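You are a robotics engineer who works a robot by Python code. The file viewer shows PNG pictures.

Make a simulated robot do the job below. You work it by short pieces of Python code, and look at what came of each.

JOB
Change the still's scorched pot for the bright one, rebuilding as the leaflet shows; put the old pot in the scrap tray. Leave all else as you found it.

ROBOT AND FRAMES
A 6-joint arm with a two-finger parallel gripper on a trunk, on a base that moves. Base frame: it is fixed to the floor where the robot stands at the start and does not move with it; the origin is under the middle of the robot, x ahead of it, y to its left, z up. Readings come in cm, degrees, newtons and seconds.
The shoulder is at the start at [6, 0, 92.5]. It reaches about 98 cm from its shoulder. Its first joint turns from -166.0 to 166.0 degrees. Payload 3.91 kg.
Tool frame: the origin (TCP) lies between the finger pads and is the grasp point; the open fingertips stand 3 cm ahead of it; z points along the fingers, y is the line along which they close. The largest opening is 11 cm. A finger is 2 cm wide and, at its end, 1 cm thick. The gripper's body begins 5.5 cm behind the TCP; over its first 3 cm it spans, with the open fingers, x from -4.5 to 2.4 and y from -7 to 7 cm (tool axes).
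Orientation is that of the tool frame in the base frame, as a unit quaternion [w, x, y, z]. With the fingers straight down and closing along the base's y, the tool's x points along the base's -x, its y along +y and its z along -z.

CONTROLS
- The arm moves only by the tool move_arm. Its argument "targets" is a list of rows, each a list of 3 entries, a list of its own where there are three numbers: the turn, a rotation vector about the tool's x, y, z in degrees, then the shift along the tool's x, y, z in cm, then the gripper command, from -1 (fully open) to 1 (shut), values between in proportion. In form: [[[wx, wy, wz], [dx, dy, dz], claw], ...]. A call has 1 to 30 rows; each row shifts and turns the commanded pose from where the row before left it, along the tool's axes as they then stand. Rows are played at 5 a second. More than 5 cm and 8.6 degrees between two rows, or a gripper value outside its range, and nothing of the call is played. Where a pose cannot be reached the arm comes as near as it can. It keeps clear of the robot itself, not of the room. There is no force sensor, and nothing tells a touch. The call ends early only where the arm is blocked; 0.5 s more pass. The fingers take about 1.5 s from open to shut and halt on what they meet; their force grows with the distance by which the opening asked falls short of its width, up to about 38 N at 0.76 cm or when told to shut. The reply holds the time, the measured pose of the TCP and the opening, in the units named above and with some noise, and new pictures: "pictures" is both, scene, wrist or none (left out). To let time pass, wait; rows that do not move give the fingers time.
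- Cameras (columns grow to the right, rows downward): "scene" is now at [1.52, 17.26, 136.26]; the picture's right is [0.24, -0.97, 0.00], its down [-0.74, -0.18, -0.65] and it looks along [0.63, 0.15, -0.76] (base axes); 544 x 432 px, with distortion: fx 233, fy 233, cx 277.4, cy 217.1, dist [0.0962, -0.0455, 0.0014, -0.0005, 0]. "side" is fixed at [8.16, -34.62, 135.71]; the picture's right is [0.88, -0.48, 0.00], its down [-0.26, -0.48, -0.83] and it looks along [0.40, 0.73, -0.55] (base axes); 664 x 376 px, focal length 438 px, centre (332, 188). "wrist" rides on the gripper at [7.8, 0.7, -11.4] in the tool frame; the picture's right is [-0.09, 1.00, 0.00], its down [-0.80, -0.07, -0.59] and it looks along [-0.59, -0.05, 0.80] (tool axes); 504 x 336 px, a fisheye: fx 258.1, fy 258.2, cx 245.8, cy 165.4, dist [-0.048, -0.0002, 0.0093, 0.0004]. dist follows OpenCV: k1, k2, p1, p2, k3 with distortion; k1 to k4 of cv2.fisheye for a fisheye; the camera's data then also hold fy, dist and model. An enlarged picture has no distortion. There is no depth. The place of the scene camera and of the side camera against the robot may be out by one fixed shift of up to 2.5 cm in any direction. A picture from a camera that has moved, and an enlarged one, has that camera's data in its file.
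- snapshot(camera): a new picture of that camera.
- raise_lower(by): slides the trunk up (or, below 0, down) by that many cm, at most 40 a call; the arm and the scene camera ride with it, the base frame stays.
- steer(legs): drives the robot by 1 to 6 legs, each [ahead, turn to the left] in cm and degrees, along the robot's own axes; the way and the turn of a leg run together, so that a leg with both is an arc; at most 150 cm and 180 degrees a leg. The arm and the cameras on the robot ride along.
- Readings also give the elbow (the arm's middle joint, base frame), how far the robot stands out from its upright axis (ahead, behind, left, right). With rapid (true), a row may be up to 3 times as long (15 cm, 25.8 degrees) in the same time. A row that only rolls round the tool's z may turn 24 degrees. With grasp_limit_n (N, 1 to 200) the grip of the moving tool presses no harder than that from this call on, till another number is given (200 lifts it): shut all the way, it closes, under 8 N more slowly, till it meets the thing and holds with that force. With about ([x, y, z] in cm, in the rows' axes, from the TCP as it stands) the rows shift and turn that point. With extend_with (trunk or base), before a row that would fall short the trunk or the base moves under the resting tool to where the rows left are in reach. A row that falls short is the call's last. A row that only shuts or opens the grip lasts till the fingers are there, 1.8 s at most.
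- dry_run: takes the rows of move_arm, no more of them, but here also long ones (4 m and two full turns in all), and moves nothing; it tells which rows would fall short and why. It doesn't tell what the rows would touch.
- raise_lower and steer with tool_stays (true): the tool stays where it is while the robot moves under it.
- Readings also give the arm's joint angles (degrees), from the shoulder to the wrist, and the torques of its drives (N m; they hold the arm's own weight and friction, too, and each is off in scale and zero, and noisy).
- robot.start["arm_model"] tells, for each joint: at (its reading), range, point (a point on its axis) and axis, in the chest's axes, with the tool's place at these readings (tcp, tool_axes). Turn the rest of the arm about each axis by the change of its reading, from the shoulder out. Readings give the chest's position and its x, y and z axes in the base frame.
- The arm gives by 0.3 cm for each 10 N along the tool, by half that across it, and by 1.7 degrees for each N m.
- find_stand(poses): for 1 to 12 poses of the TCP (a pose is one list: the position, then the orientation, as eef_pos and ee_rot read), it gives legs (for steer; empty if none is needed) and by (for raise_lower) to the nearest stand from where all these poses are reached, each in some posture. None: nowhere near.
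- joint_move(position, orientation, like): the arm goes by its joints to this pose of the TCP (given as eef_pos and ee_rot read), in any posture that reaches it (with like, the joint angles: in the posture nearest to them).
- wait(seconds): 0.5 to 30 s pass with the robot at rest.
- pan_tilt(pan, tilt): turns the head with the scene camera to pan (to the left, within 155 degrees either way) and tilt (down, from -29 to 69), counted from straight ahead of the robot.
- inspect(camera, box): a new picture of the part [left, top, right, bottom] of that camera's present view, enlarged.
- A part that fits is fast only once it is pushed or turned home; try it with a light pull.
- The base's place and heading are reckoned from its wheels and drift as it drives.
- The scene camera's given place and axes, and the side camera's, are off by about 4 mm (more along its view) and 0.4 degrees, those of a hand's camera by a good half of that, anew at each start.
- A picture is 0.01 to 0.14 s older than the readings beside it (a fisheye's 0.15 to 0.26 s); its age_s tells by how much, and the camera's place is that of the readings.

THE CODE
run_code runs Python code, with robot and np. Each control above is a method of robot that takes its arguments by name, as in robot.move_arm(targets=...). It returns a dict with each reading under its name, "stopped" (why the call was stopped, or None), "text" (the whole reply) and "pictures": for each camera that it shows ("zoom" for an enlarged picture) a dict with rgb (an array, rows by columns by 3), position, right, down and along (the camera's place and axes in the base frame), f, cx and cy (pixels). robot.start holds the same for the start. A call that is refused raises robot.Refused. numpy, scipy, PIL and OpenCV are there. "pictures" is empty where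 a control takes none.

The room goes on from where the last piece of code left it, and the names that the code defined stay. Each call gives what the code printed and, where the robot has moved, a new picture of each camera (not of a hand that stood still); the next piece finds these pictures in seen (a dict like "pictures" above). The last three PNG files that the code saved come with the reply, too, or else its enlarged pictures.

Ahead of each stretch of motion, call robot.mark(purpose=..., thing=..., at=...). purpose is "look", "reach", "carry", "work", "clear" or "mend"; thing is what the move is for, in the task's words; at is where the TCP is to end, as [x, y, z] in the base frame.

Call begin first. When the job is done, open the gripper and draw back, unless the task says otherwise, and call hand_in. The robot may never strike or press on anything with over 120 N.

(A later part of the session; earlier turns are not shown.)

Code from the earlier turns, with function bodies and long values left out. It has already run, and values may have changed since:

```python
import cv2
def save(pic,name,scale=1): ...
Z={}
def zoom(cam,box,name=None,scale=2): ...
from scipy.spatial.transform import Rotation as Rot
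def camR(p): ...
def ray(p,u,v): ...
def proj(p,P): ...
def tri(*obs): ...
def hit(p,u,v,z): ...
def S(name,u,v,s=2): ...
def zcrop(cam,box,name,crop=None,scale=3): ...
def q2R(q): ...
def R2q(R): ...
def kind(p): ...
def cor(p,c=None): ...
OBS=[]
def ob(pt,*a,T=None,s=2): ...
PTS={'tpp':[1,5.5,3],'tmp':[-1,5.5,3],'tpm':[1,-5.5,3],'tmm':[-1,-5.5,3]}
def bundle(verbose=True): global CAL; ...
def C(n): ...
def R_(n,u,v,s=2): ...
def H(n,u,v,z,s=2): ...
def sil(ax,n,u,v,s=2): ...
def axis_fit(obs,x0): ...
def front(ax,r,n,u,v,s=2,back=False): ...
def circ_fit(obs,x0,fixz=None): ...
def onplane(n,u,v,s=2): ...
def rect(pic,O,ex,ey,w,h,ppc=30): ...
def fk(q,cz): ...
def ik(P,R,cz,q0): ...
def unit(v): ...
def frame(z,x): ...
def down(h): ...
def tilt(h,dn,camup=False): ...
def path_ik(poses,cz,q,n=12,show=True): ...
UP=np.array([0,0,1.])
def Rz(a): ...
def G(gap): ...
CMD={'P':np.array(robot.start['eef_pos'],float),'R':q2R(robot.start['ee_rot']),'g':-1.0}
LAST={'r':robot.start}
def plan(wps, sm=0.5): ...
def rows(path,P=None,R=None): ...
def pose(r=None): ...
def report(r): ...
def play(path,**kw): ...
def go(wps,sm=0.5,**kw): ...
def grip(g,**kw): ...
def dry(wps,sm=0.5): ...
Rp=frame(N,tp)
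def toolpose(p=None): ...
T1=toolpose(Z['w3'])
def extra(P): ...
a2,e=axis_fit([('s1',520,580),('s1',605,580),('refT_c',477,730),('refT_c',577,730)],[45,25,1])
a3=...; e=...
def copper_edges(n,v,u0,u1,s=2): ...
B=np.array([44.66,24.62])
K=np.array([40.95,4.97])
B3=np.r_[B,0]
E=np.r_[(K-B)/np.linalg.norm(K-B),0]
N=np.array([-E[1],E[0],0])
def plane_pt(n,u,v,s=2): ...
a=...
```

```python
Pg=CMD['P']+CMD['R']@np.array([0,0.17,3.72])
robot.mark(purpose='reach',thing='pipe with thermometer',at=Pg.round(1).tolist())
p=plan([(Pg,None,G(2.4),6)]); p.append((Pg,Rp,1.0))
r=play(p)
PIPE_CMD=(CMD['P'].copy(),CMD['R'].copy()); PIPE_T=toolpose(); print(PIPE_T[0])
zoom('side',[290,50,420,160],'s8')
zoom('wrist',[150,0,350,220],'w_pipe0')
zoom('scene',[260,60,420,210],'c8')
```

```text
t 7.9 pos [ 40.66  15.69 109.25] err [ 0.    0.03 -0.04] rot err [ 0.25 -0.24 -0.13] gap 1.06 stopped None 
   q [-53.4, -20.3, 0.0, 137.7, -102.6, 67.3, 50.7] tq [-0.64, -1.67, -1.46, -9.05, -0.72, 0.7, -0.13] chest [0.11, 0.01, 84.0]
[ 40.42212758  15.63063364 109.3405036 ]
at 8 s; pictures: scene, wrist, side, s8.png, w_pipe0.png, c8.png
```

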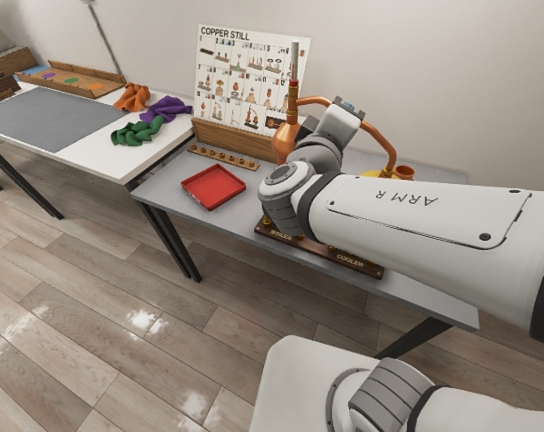

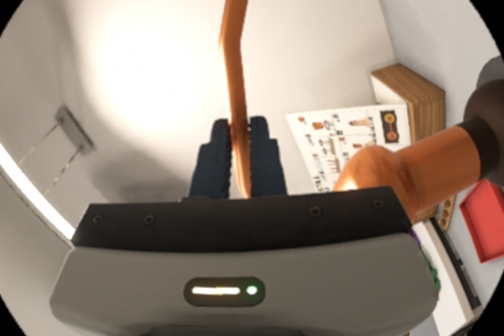

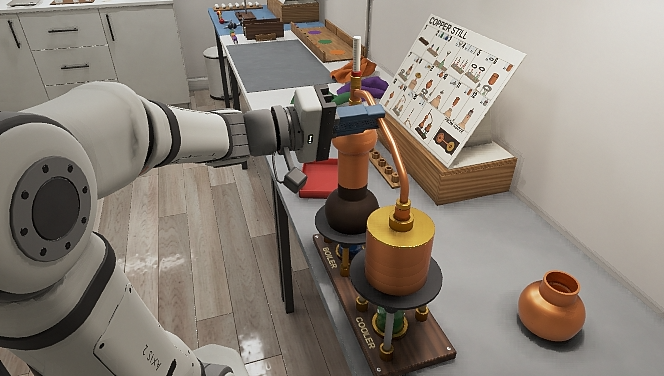

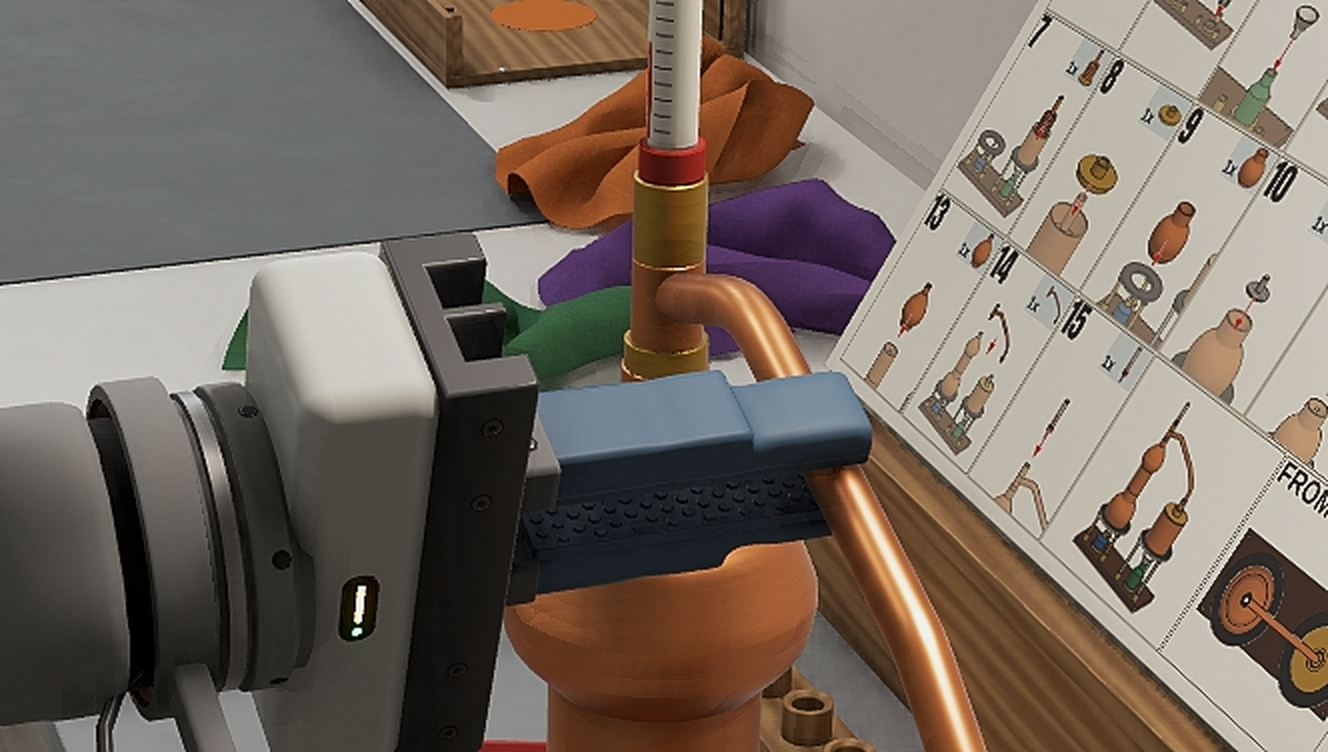

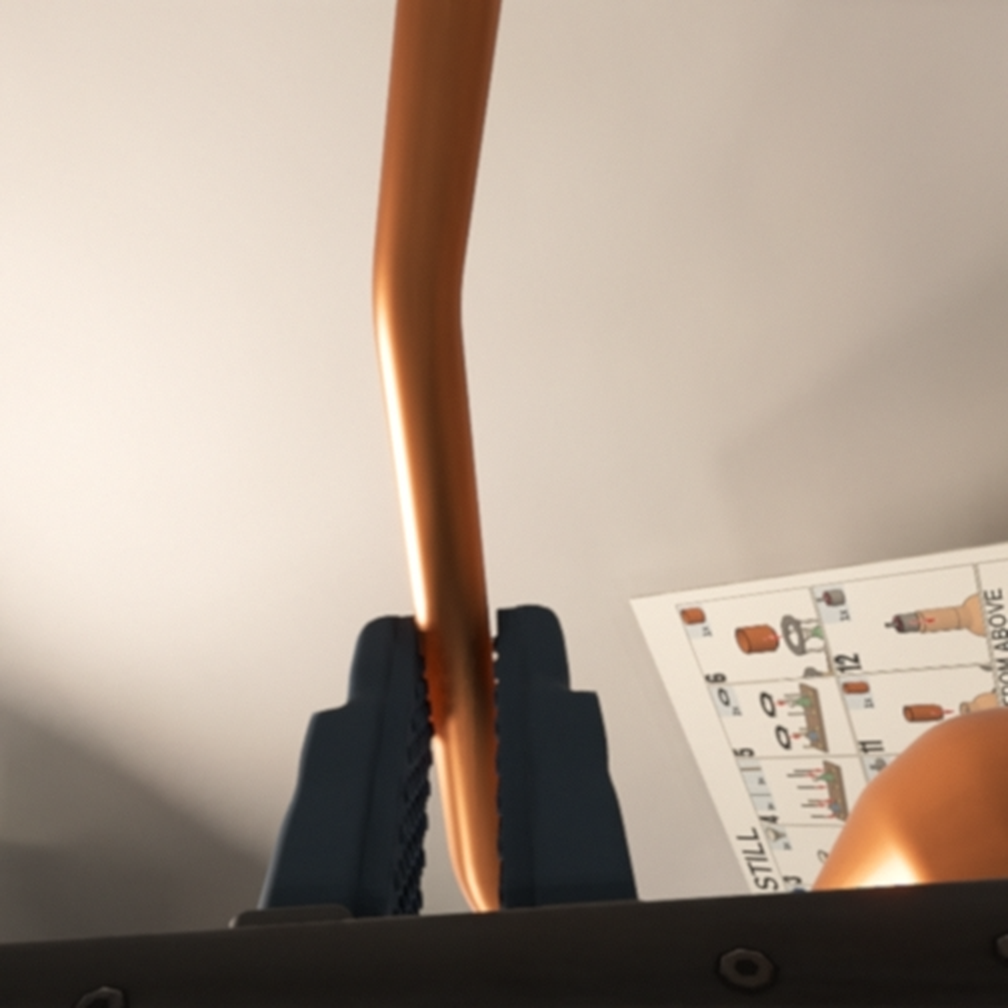

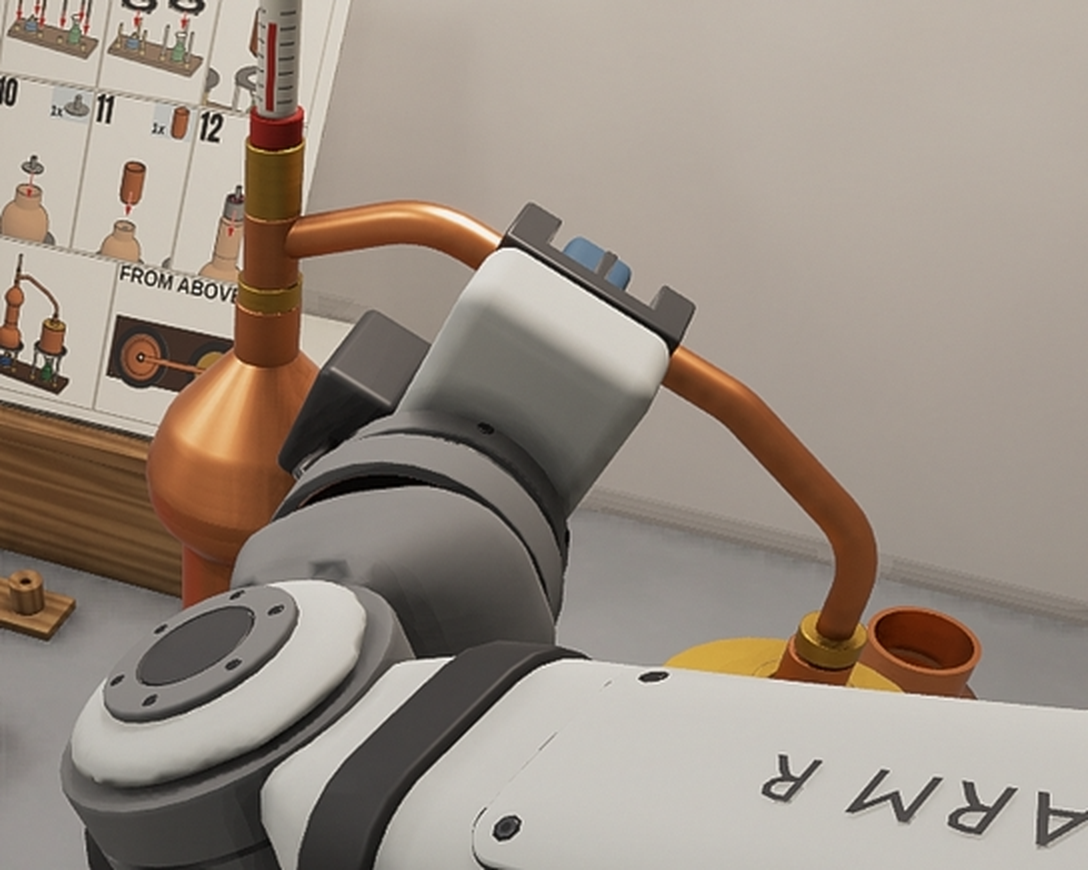

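```python
for nm,T in (('cam',PIPE_T),('meas',pose()),('cmd',PIPE_CMD)):
    print(nm,[(proj(C('s8'),T[0]+T[1]@PTS[k])[0]*2).round().tolist() for k in ('g1','g2','g3','g4','led')])
robot.mark(purpose='work',thing='pipe with thermometer',at=(Pg+3*UP).round(1).tolist())
r=go([(Pg+3*UP,None,None,2.5)],sm=0.4)
zoom('side',[310,20,440,130],'s9')
zoom('side',[360,150,450,230],'s10')
zoom('scene',[260,40,420,210],'c9')
```

```text
cam [[488.0, 424.0], [477.0, 500.0], [452.0, 667.0], [443.0, 730.0], [353.0, 629.0]]
meas [[497.0, 426.0], [486.0, 501.0], [461.0, 668.0], [452.0, 730.0], [362.0, 630.0]]
cmd [[498.0, 423.0], [487.0, 499.0], [462.0, 666.0], [452.0, 729.0], [363.0, 627.0]]
t 10.0 pos [ 40.64  15.72 112.05] err [-0.02  0.06 -0.24] rot err [ 0.03 -0.13  0.  ] gap 1.06 stopped None 
   q [-53.4, -21.9, 0.0, 133.8, -100.4, 66.1, 44.7] tq [-1.1, -1.2, -1.51, -10.18, -0.84, 0.75, -0.07] chest [0.11, 0.02, 84.0]
at 10 s; pictures: scene, wrist, side, s9.png, s10.png, c9.png
```

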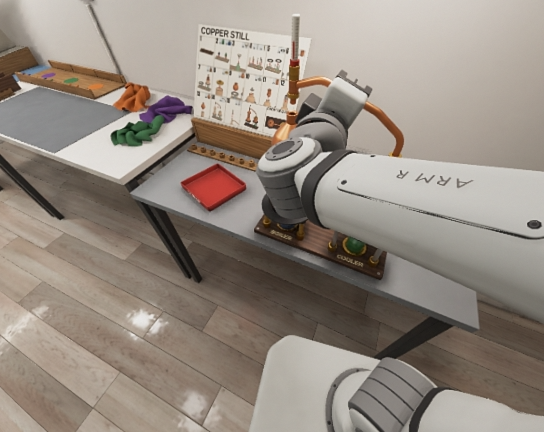

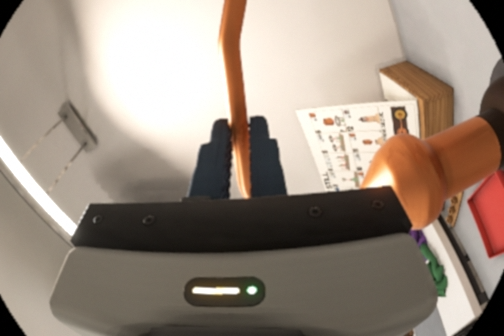

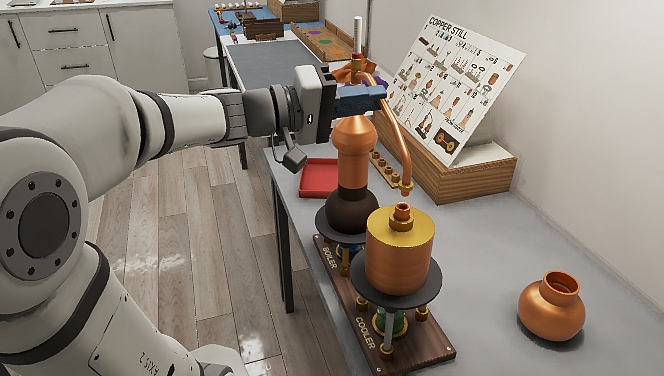

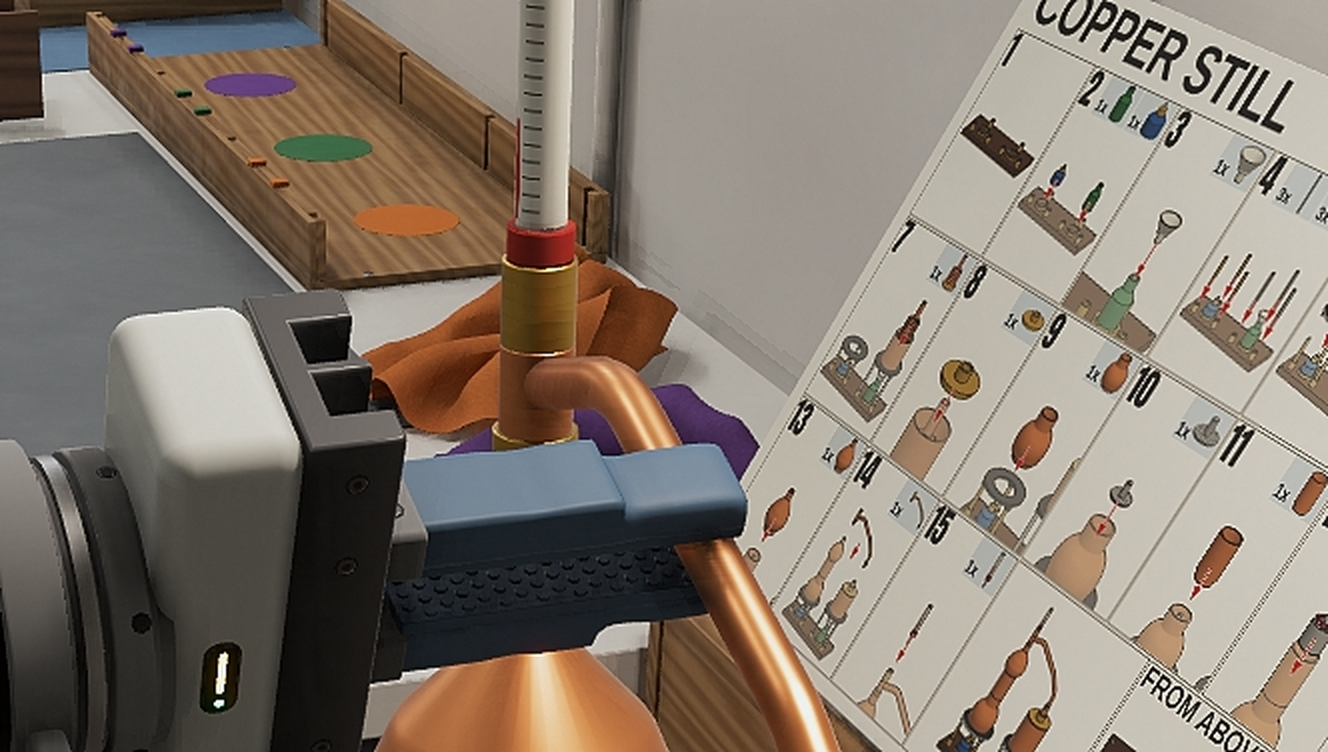

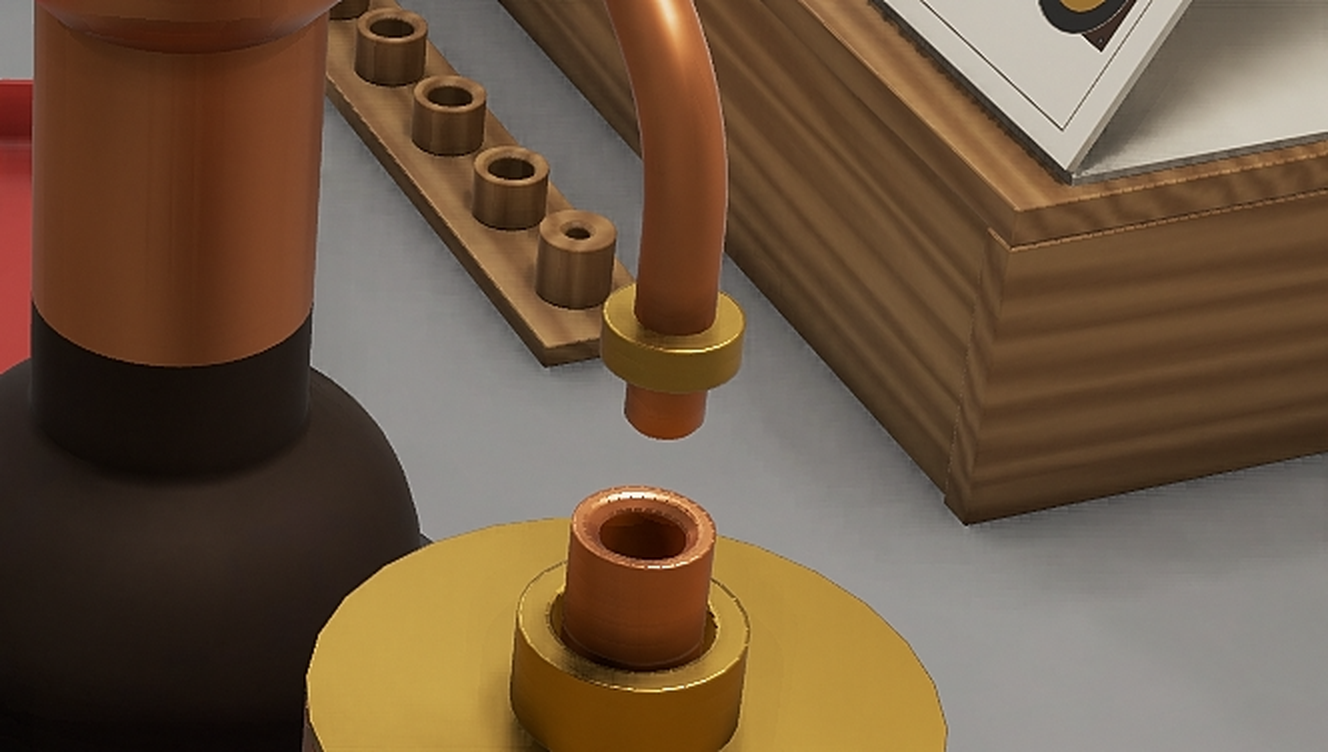

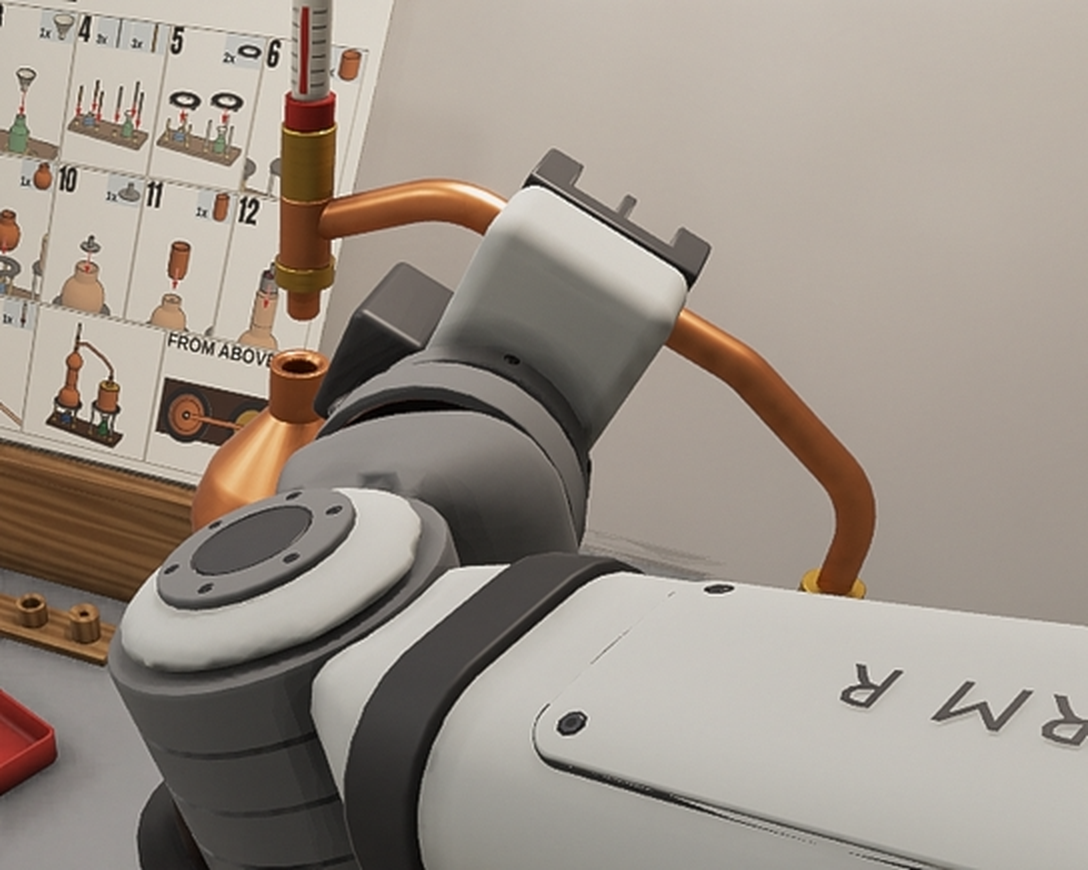

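```python
LIFT0=(CMD['P'].copy(),CMD['R'].copy()); zoom('wrist',[150,0,350,220],'w_pipe1')
# board thickness -> table height
c=H('s3',991,651,73.78); o,d=R_('s3',988,678); t=((c[:2]-o[:2])@d[:2])/(d[:2]@d[:2]); print('table',(o+t*d).round(2))
c=H('c3',298,763,73.78); o,d=R_('c3',299,782); t=((c[:2]-o[:2])@d[:2])/(d[:2]@d[:2]); print('table',(o+t*d).round(2))
TZ=72.3
NP=np.array([67.2,-7.0])
OB={'cooler':[(K,7.5,72,87),(K,5.1,87,96.3),(K,1.8,96,98),(K,1.15,98,99.8)],'stand':[(B,7.5,72,82.7)],'pot':[(B,5.4,82,89.4),(B,2.9,89,92)],
    'col':[(B,2.9,92,99),(B,4.15,99,104),(B,2.6,104,105.8),(B,1.1,105,107.6)],'newpot':[(NP,5.4,72,80),(NP,2.9,80,82.5)]}
def box_pts(x,y,z,n=4): return np.array([[a,b,c] for a in np.linspace(*x,n) for b in np.linspace(*y,n+2) for c in np.linspace(*z,n)])
def hand_pts(g):
    h=(1-g)*11/4
    P=[box_pts((-4.5,2.4),(-7,7),(-11,-5.5)),box_pts((6,11),(-2,3.4),(-14.5,-10))]
    for s in (1,-1): P+=[box_pts((-1,1),(s*h,s*(h+1.2)),(0.5,3),2),box_pts((-1,1),(s*h,s*(h+1.9)),(-5.5,0.5),3)]
    P=np.vstack(P); return np.r_[np.c_[P,np.zeros(len(P))],[[0,0,z,4.8] for z in (-14,-17,-20.5)]]
def dist_cyl(X,c):
    ctr,r,z0,z1=c; dr=np.linalg.norm(X[:,:2]-ctr,axis=1)-r; dz=np.maximum(z0-X[:,2],X[:,2]-z1)
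    return np.where((dr<0)&(dz<0),np.maximum(dr,dz),np.hypot(np.maximum(dr,0),np.maximum(dz,0)))-X[:,3]
def dist_table(X):
    a=(X[:,:2]-[46.7,80.2])@N[:2]; dz=X[:,2]-TZ
    return np.where(a>0,dz,np.hypot(a,np.maximum(dz,0)))-X[:,3]
def check(path,held=None,skip=()):
    q=np.array(LAST['r']['joint angles'],float); cz=LAST['r']['chest position'][2]; best={}
    for i,(P,R,g) in enumerate(path):
        q,e=ik(P,R,cz,q); J=fk(q,cz)[2]
        hp=hand_pts(g); sets={'hand':np.c_[hp[:,:3]@R.T+P,hp[:,3]],'arm':np.array([[*(J[4]*(1-s)+J[5]*s),6] for s in np.linspace(-.4,1,10)]+[[*(J[1]*(1-s)+J[3]*s),8] for s in np.linspace(.2,1,6)])}
        if held is not None: sets['held']=np.c_[held[:,:3]@R.T+P,held[:,3]]
        for sn,X in sets.items():
            for on,cs in list(OB.items())+[('table',None)]:
                if on in skip: continue
                d=dist_table(X).min() if cs is None else min(dist_cyl(X,c).min() for c in cs)
                if d<best.get((sn,on),(5,))[0]: best[(sn,on)]=(round(float(d),1),i)
    print(' clear<5:',best)
pl=[(0,106.6,.6),(0,107.9,1.04),(0,110,.9),(0,112.3,.9),(0,115,.6),(0,118,.6),(2.5,110,.6),(5,110.7,.6),(10,109,.6),(14.5,107.4,.6),(19.3,104.2,.6),(20,102,.6),(20,100.1,1.04),(20,99.3,.6)]
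PIPE_H=np.array([[*(Rp.T@(B3+e*E+z*UP-Pg)),r] for e,z,r in pl])
def Rax(a,d): return Rot.from_rotvec(unit(a)*np.radians(d)).as_matrix()
# rest attitude: table normal in pipe coordinates
nrm=unit(-N+(-0.01427)*E+(-0.0366)*UP)
Rf=Rax(E,-90)@Rp; n1=Rax(E,-90)@nrm; Rf=Rot.align_vectors([UP],[n1])[0].as_matrix()@Rf
PSI=-45; RF=Rz(PSI)@Rf
X=PIPE_H[:,:3]@RF.T; print('low points',(X[:,2]-PIPE_H[:,3]).round(2))
PF=np.array([46.,-15,TZ-(X[:,2]-PIPE_H[:,3]).min()]); print(PF,(X+PF).round(1)[[0,5,-1]])
W=[(Pg+4.5*UP+2*E,None,None,10),([42,2,113],Rz(-12)@Rax(E,-20)@Rp,None,18),([45,-11,103],Rz(-30)@Rax(E,-52)@Rp,None,18),([46,-15,85],Rz(PSI)@Rax(E,-80)@Rp,None,18),(PF+1.5*UP,RF,None,9)]
p=dry(W); check(p,PIPE_H)
```

```text
table [47.78 -4.87 72.17]
table [40.37 33.9  72.27]
low points [-2.64 -3.12 -3.06 -3.14 -2.94 -3.05 -2.8  -2.86 -2.87 -2.87 -2.82 -2.75
 -3.12 -2.65]
[ 46.        -15.         75.4438072] [[ 52.4  -7.3  73.4]
 [ 58.8 -16.7  73. ]
 [ 31.7 -12.6  73.4]]
22 rows: would fall short: row 5, 6, 7, 8, 9, 10, 11, 12 (row 5: the arm would meet the robot's body; short by 2.2 cm and 4.0 degrees; another posture of the arm reaches the last pose; with extend_with the robot looks for a place from which the rows are in reach)
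 min [ -53.  -30.  120. -100.   45.  -37.] max [ 21.  16. 134.   3.  66.  45.] maxstep [ 8.  4.  2. 10.  4.  9.]
 clear<5: {('held', 'cooler'): (2.1, 0), ('held', 'col'): (1.6, 0), ('hand', 'cooler'): (4.6, 12), ('hand', 'table'): (1.6, 21), ('held', 'table'): (1.5, 21)}
at 10 s; pictures: scene, wrist, side, w_pipe1.png
```

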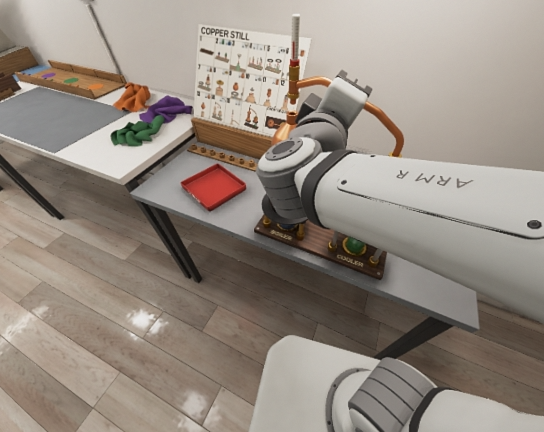

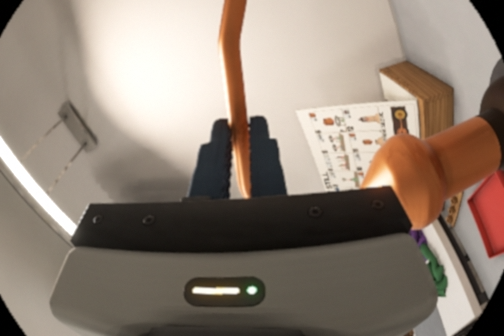

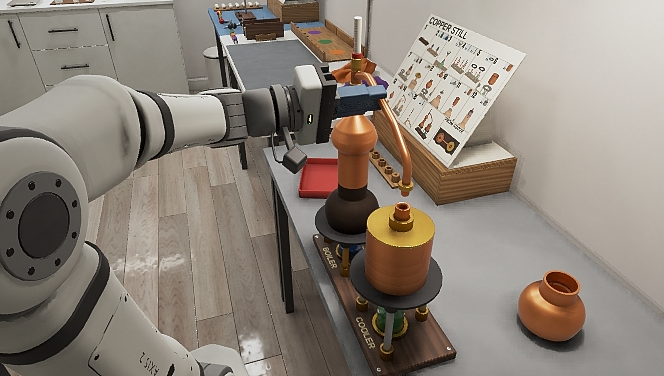

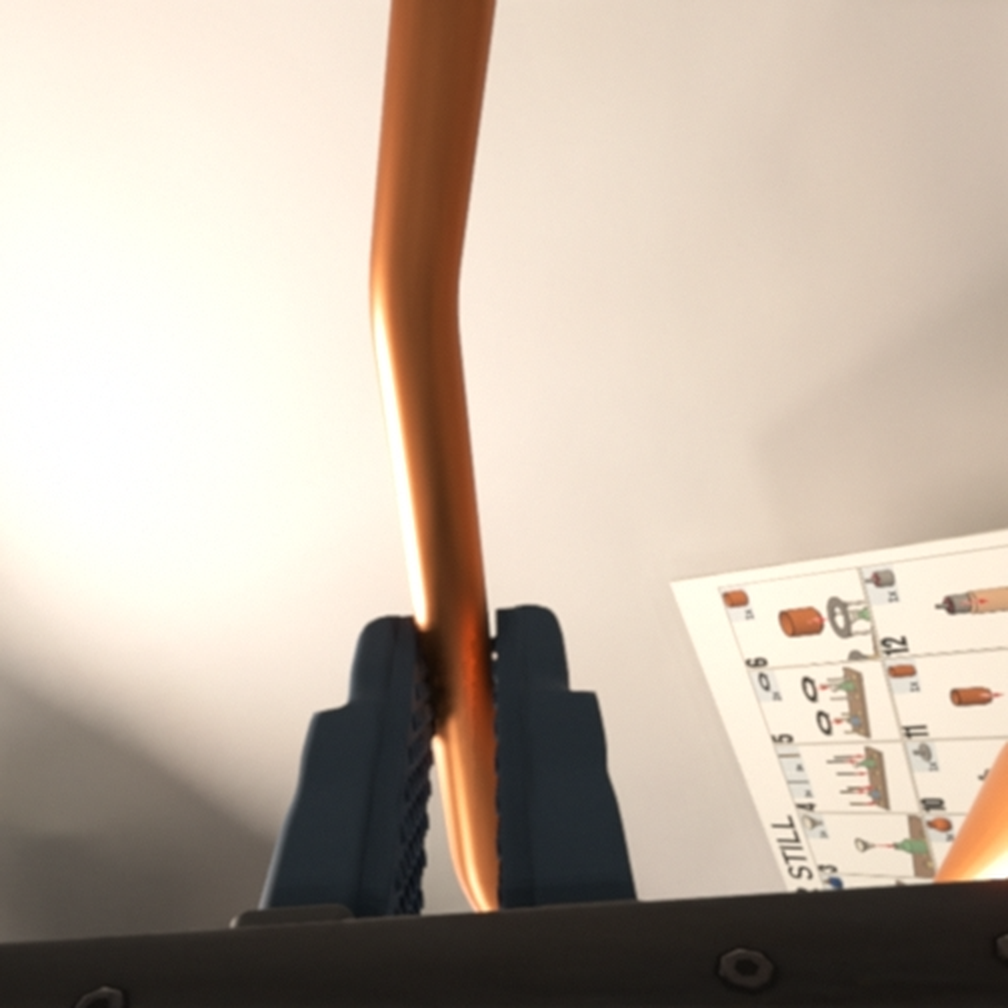

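```python
TZ=72.25; PF=np.array([46.5,-15,75.4])
W=[(Pg+4.5*UP+2*N+1.5*E,None,None,10),([50,3,112],Rz(-8)@Rax(E,-20)@Rp,None,18),([51,-11,102],Rz(-28)@Rax(E,-52)@Rp,None,18),([47,-15,85],Rz(PSI)@Rax(E,-80)@Rp,None,18),(PF+1.5*UP,RF,None,9)]
p=dry(W); check(p,PIPE_H)
```

```text
23 rows: every row is in reach
 min [ -53.  -23.  114. -101.   37.  -37.] max [ 21.  17. 134.   3.  66.  45.] maxstep [ 7.  3.  3. 10.  6.  9.]
 clear<5: {('held', 'cooler'): (2.1, 0), ('held', 'col'): (1.6, 0), ('hand', 'table'): (1.6, 22), ('held', 'table'): (1.5, 22)}
at 10 s; pictures: scene, wrist, side
```

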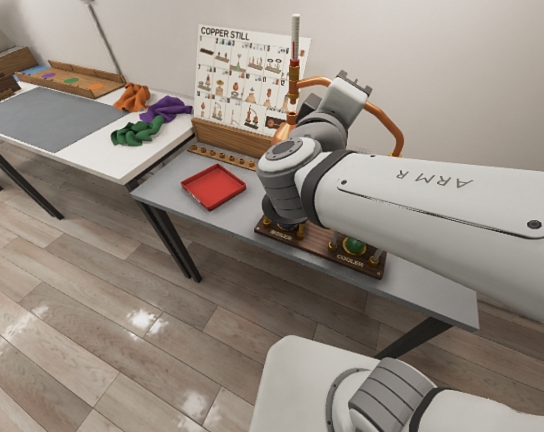

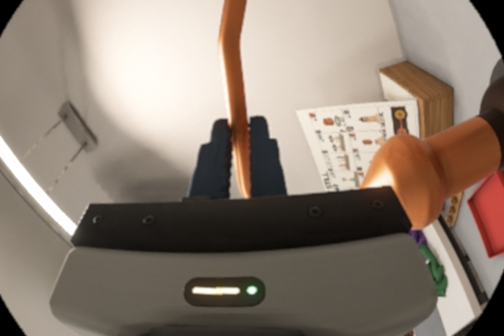

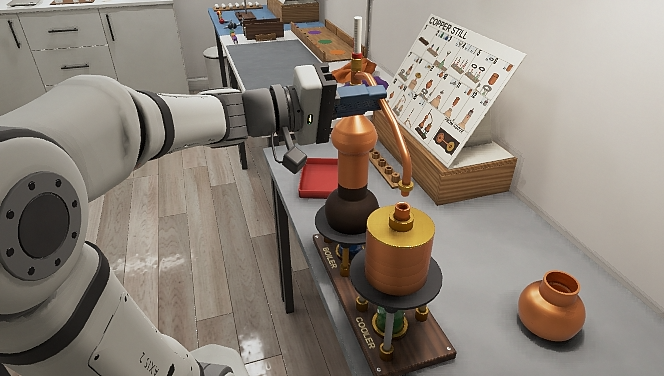

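```python
robot.mark(purpose='carry',thing='pipe with thermometer',at=PF.round(1).tolist())
r=play(p)
zoom('scene',[330,170,500,330],'c10')
zoom('wrist',[100,0,400,220],'w4')
```

```text
t 14.9 pos [ 46.45 -15.05  76.86] err [-0.05 -0.05 -0.04] rot err [-0.21 -0.17 -0.03] gap 1.06 stopped None 
   q [21.2, 16.5, 0.0, 119.4, 2.7, 45.1, -36.8] tq [-0.52, -15.82, -1.48, -7.75, 0.19, 0.11, -0.01] chest [0.13, 0.01, 83.99]
at 15 s; pictures: scene, wrist, side, c10.png, w4.png
```

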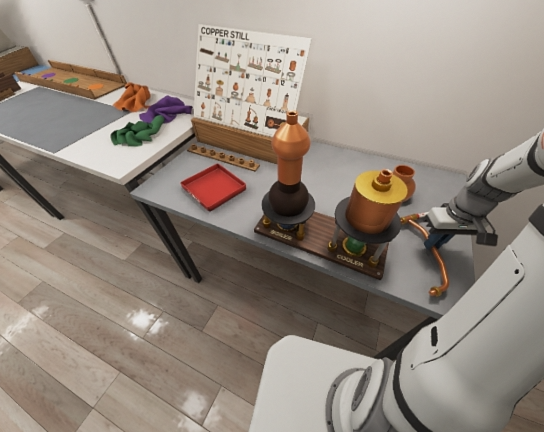

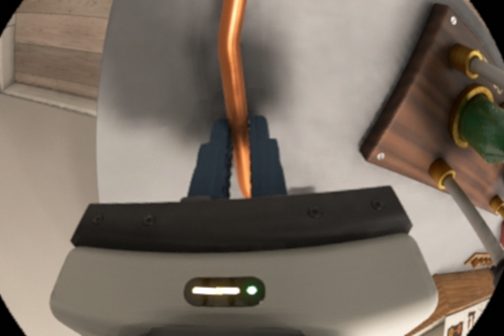

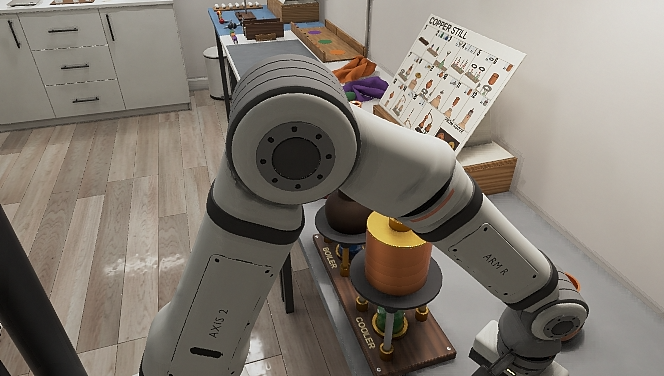

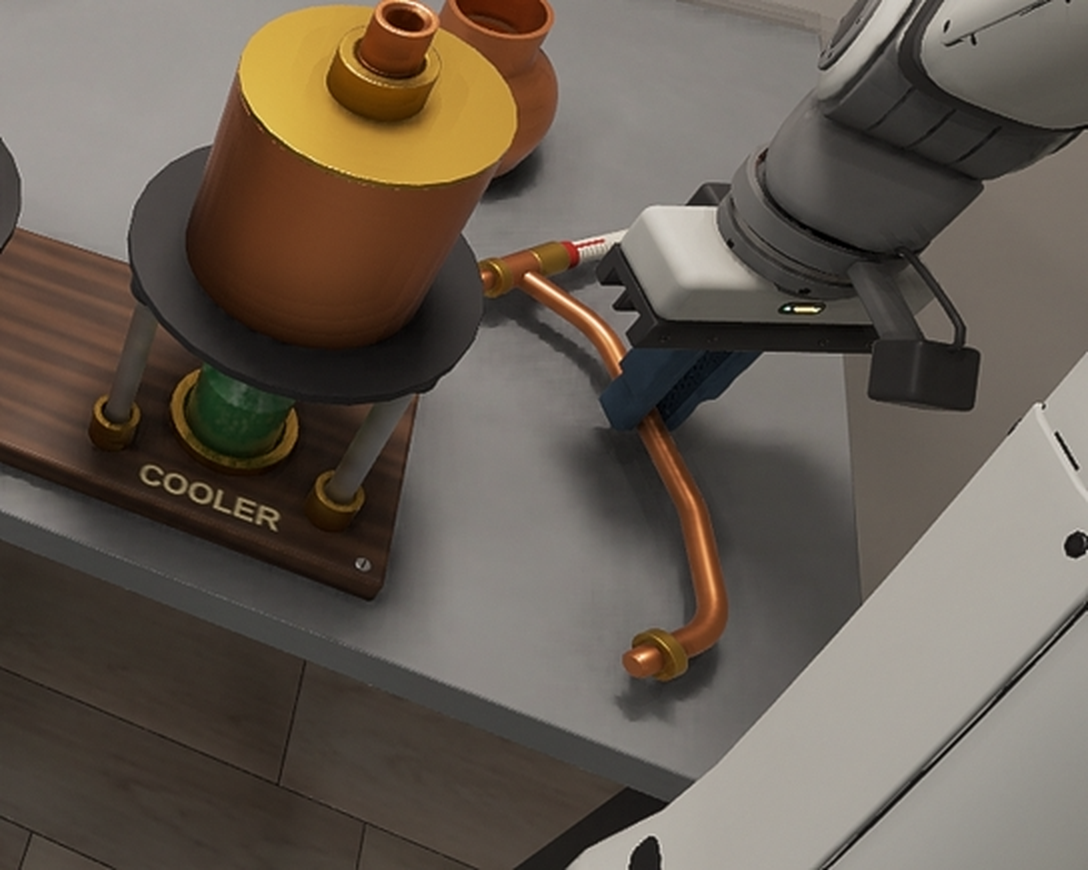

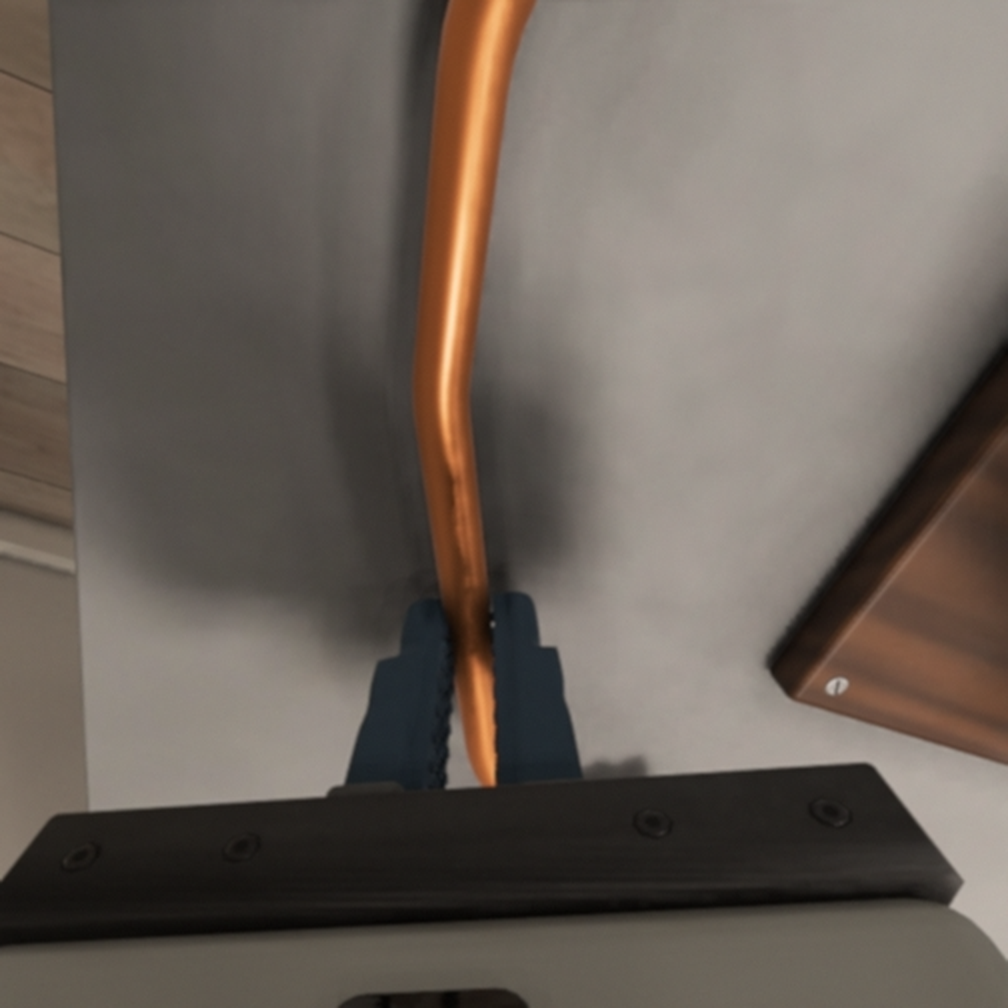

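```python
zoom('wrist',[340,0,504,190],'w5')
print(tri((C('w4'),837/2,686/2),(C('s3'),958/2,634/2)),H('w4',837,686,73.83),H('s3',958,634,73.83))
print(tri((C('w4'),770/2,668/2),(C('s3'),987/2,679/2)))
wp=cor(seen['wrist']); print(hit(wp,453.5,20.5,73.83),hit(wp,381,156.5,73.83),PTS['Rs'])
zoom('scene',[395,195,445,240],'c11')
```

```text
(array([47.46, -3.23, 73.08]), [0.06, 0.06]) [46.95 -3.92 73.83] [47.06 -3.58 73.83]
(array([47.77, -4.82, 71.92]), [0.09, 0.09])
[34.65 -1.56 73.83] [46.95 -3.93 73.83] [34.54211077 -1.27248949 73.83453175]
at 15 s; pictures: w5.png, c11.png
```

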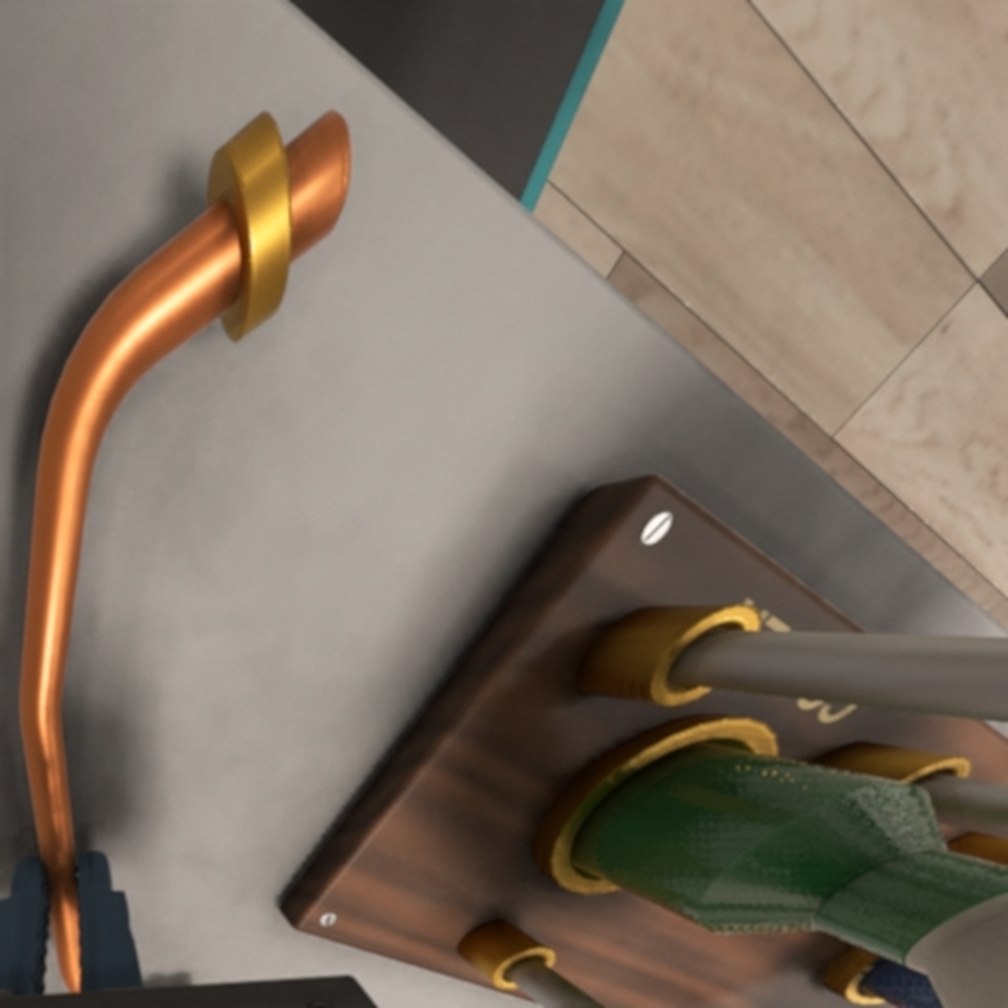

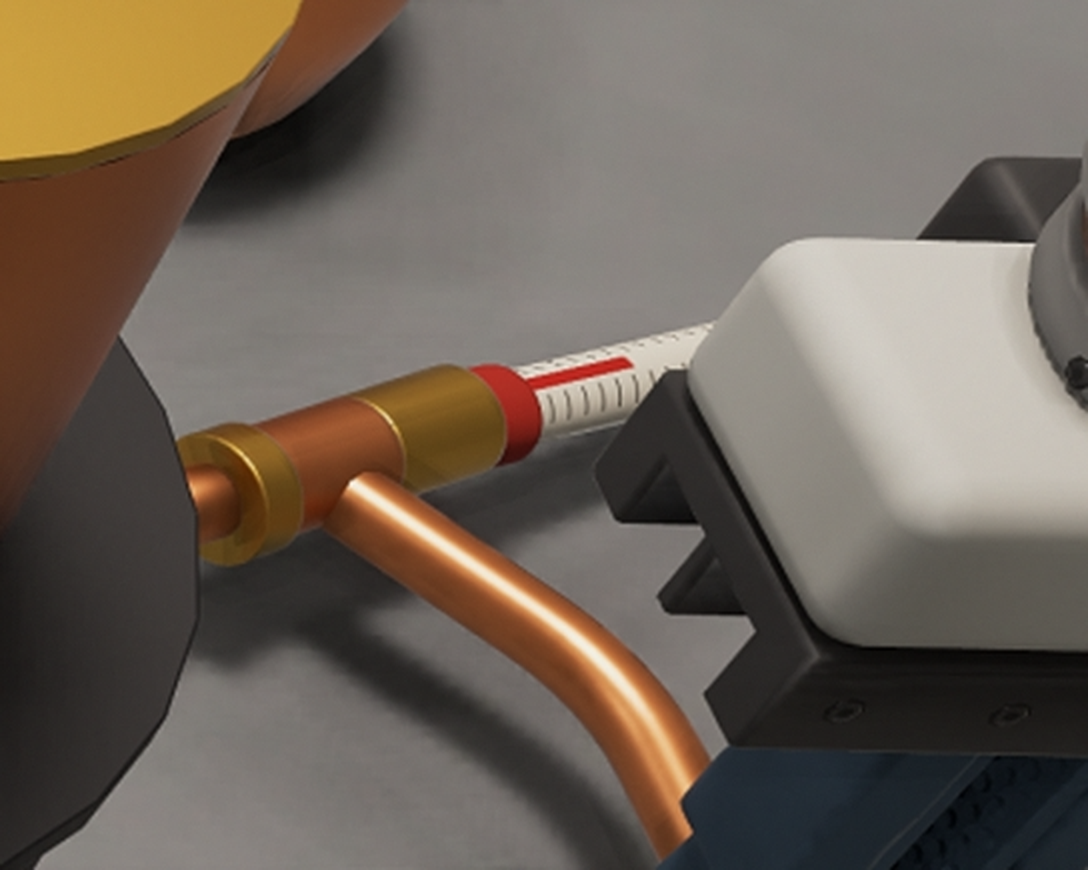

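```python
def shift(n1,n2,box):
    a=cv2.cvtColor(Z[n1]['rgb'],cv2.COLOR_RGB2HSV)[...,1].astype(np.float32); b=cv2.cvtColor(Z[n2]['rgb'],cv2.COLOR_RGB2HSV)[...,1].astype(np.float32)
    l,t,r,bb=box; M=np.array([[1,0,l],[0,1,t]],np.float32)
    cc,M=cv2.findTransformECC(a[t:bb,l:r],b,M,cv2.MOTION_TRANSLATION); return round(cc,3),(M[:,2]-[l,t]).round(2)
PF=np.array([46.5,-15,75.3])
r=go([(PF,None,None,2.5)],sm=0.4)
zoom('wrist',[340,0,504,190],'w6'); print(shift('w5','w6',(90,40,190,180)))
zoom('scene',[395,195,445,240],'c12'); zoom('scene',[410,260,460,310],'c13')
```

```text
t 16.3 pos [ 46.57 -14.96  75.28] err [ 0.07  0.04 -0.02] rot err [-0.09 -0.15 -0.03] gap 1.06 stopped None 
   q [21.2, 18.1, 0.0, 120.1, 2.7, 42.9, -36.9] tq [-0.51, -16.44, -1.38, -6.7, 0.26, 0.04, 0.01] chest [0.13, 0.01, 84.0]
(0.999, array([-0.07,  0.07]))
at 16 s; pictures: scene, wrist, side, w6.png, c12.png, c13.png
```

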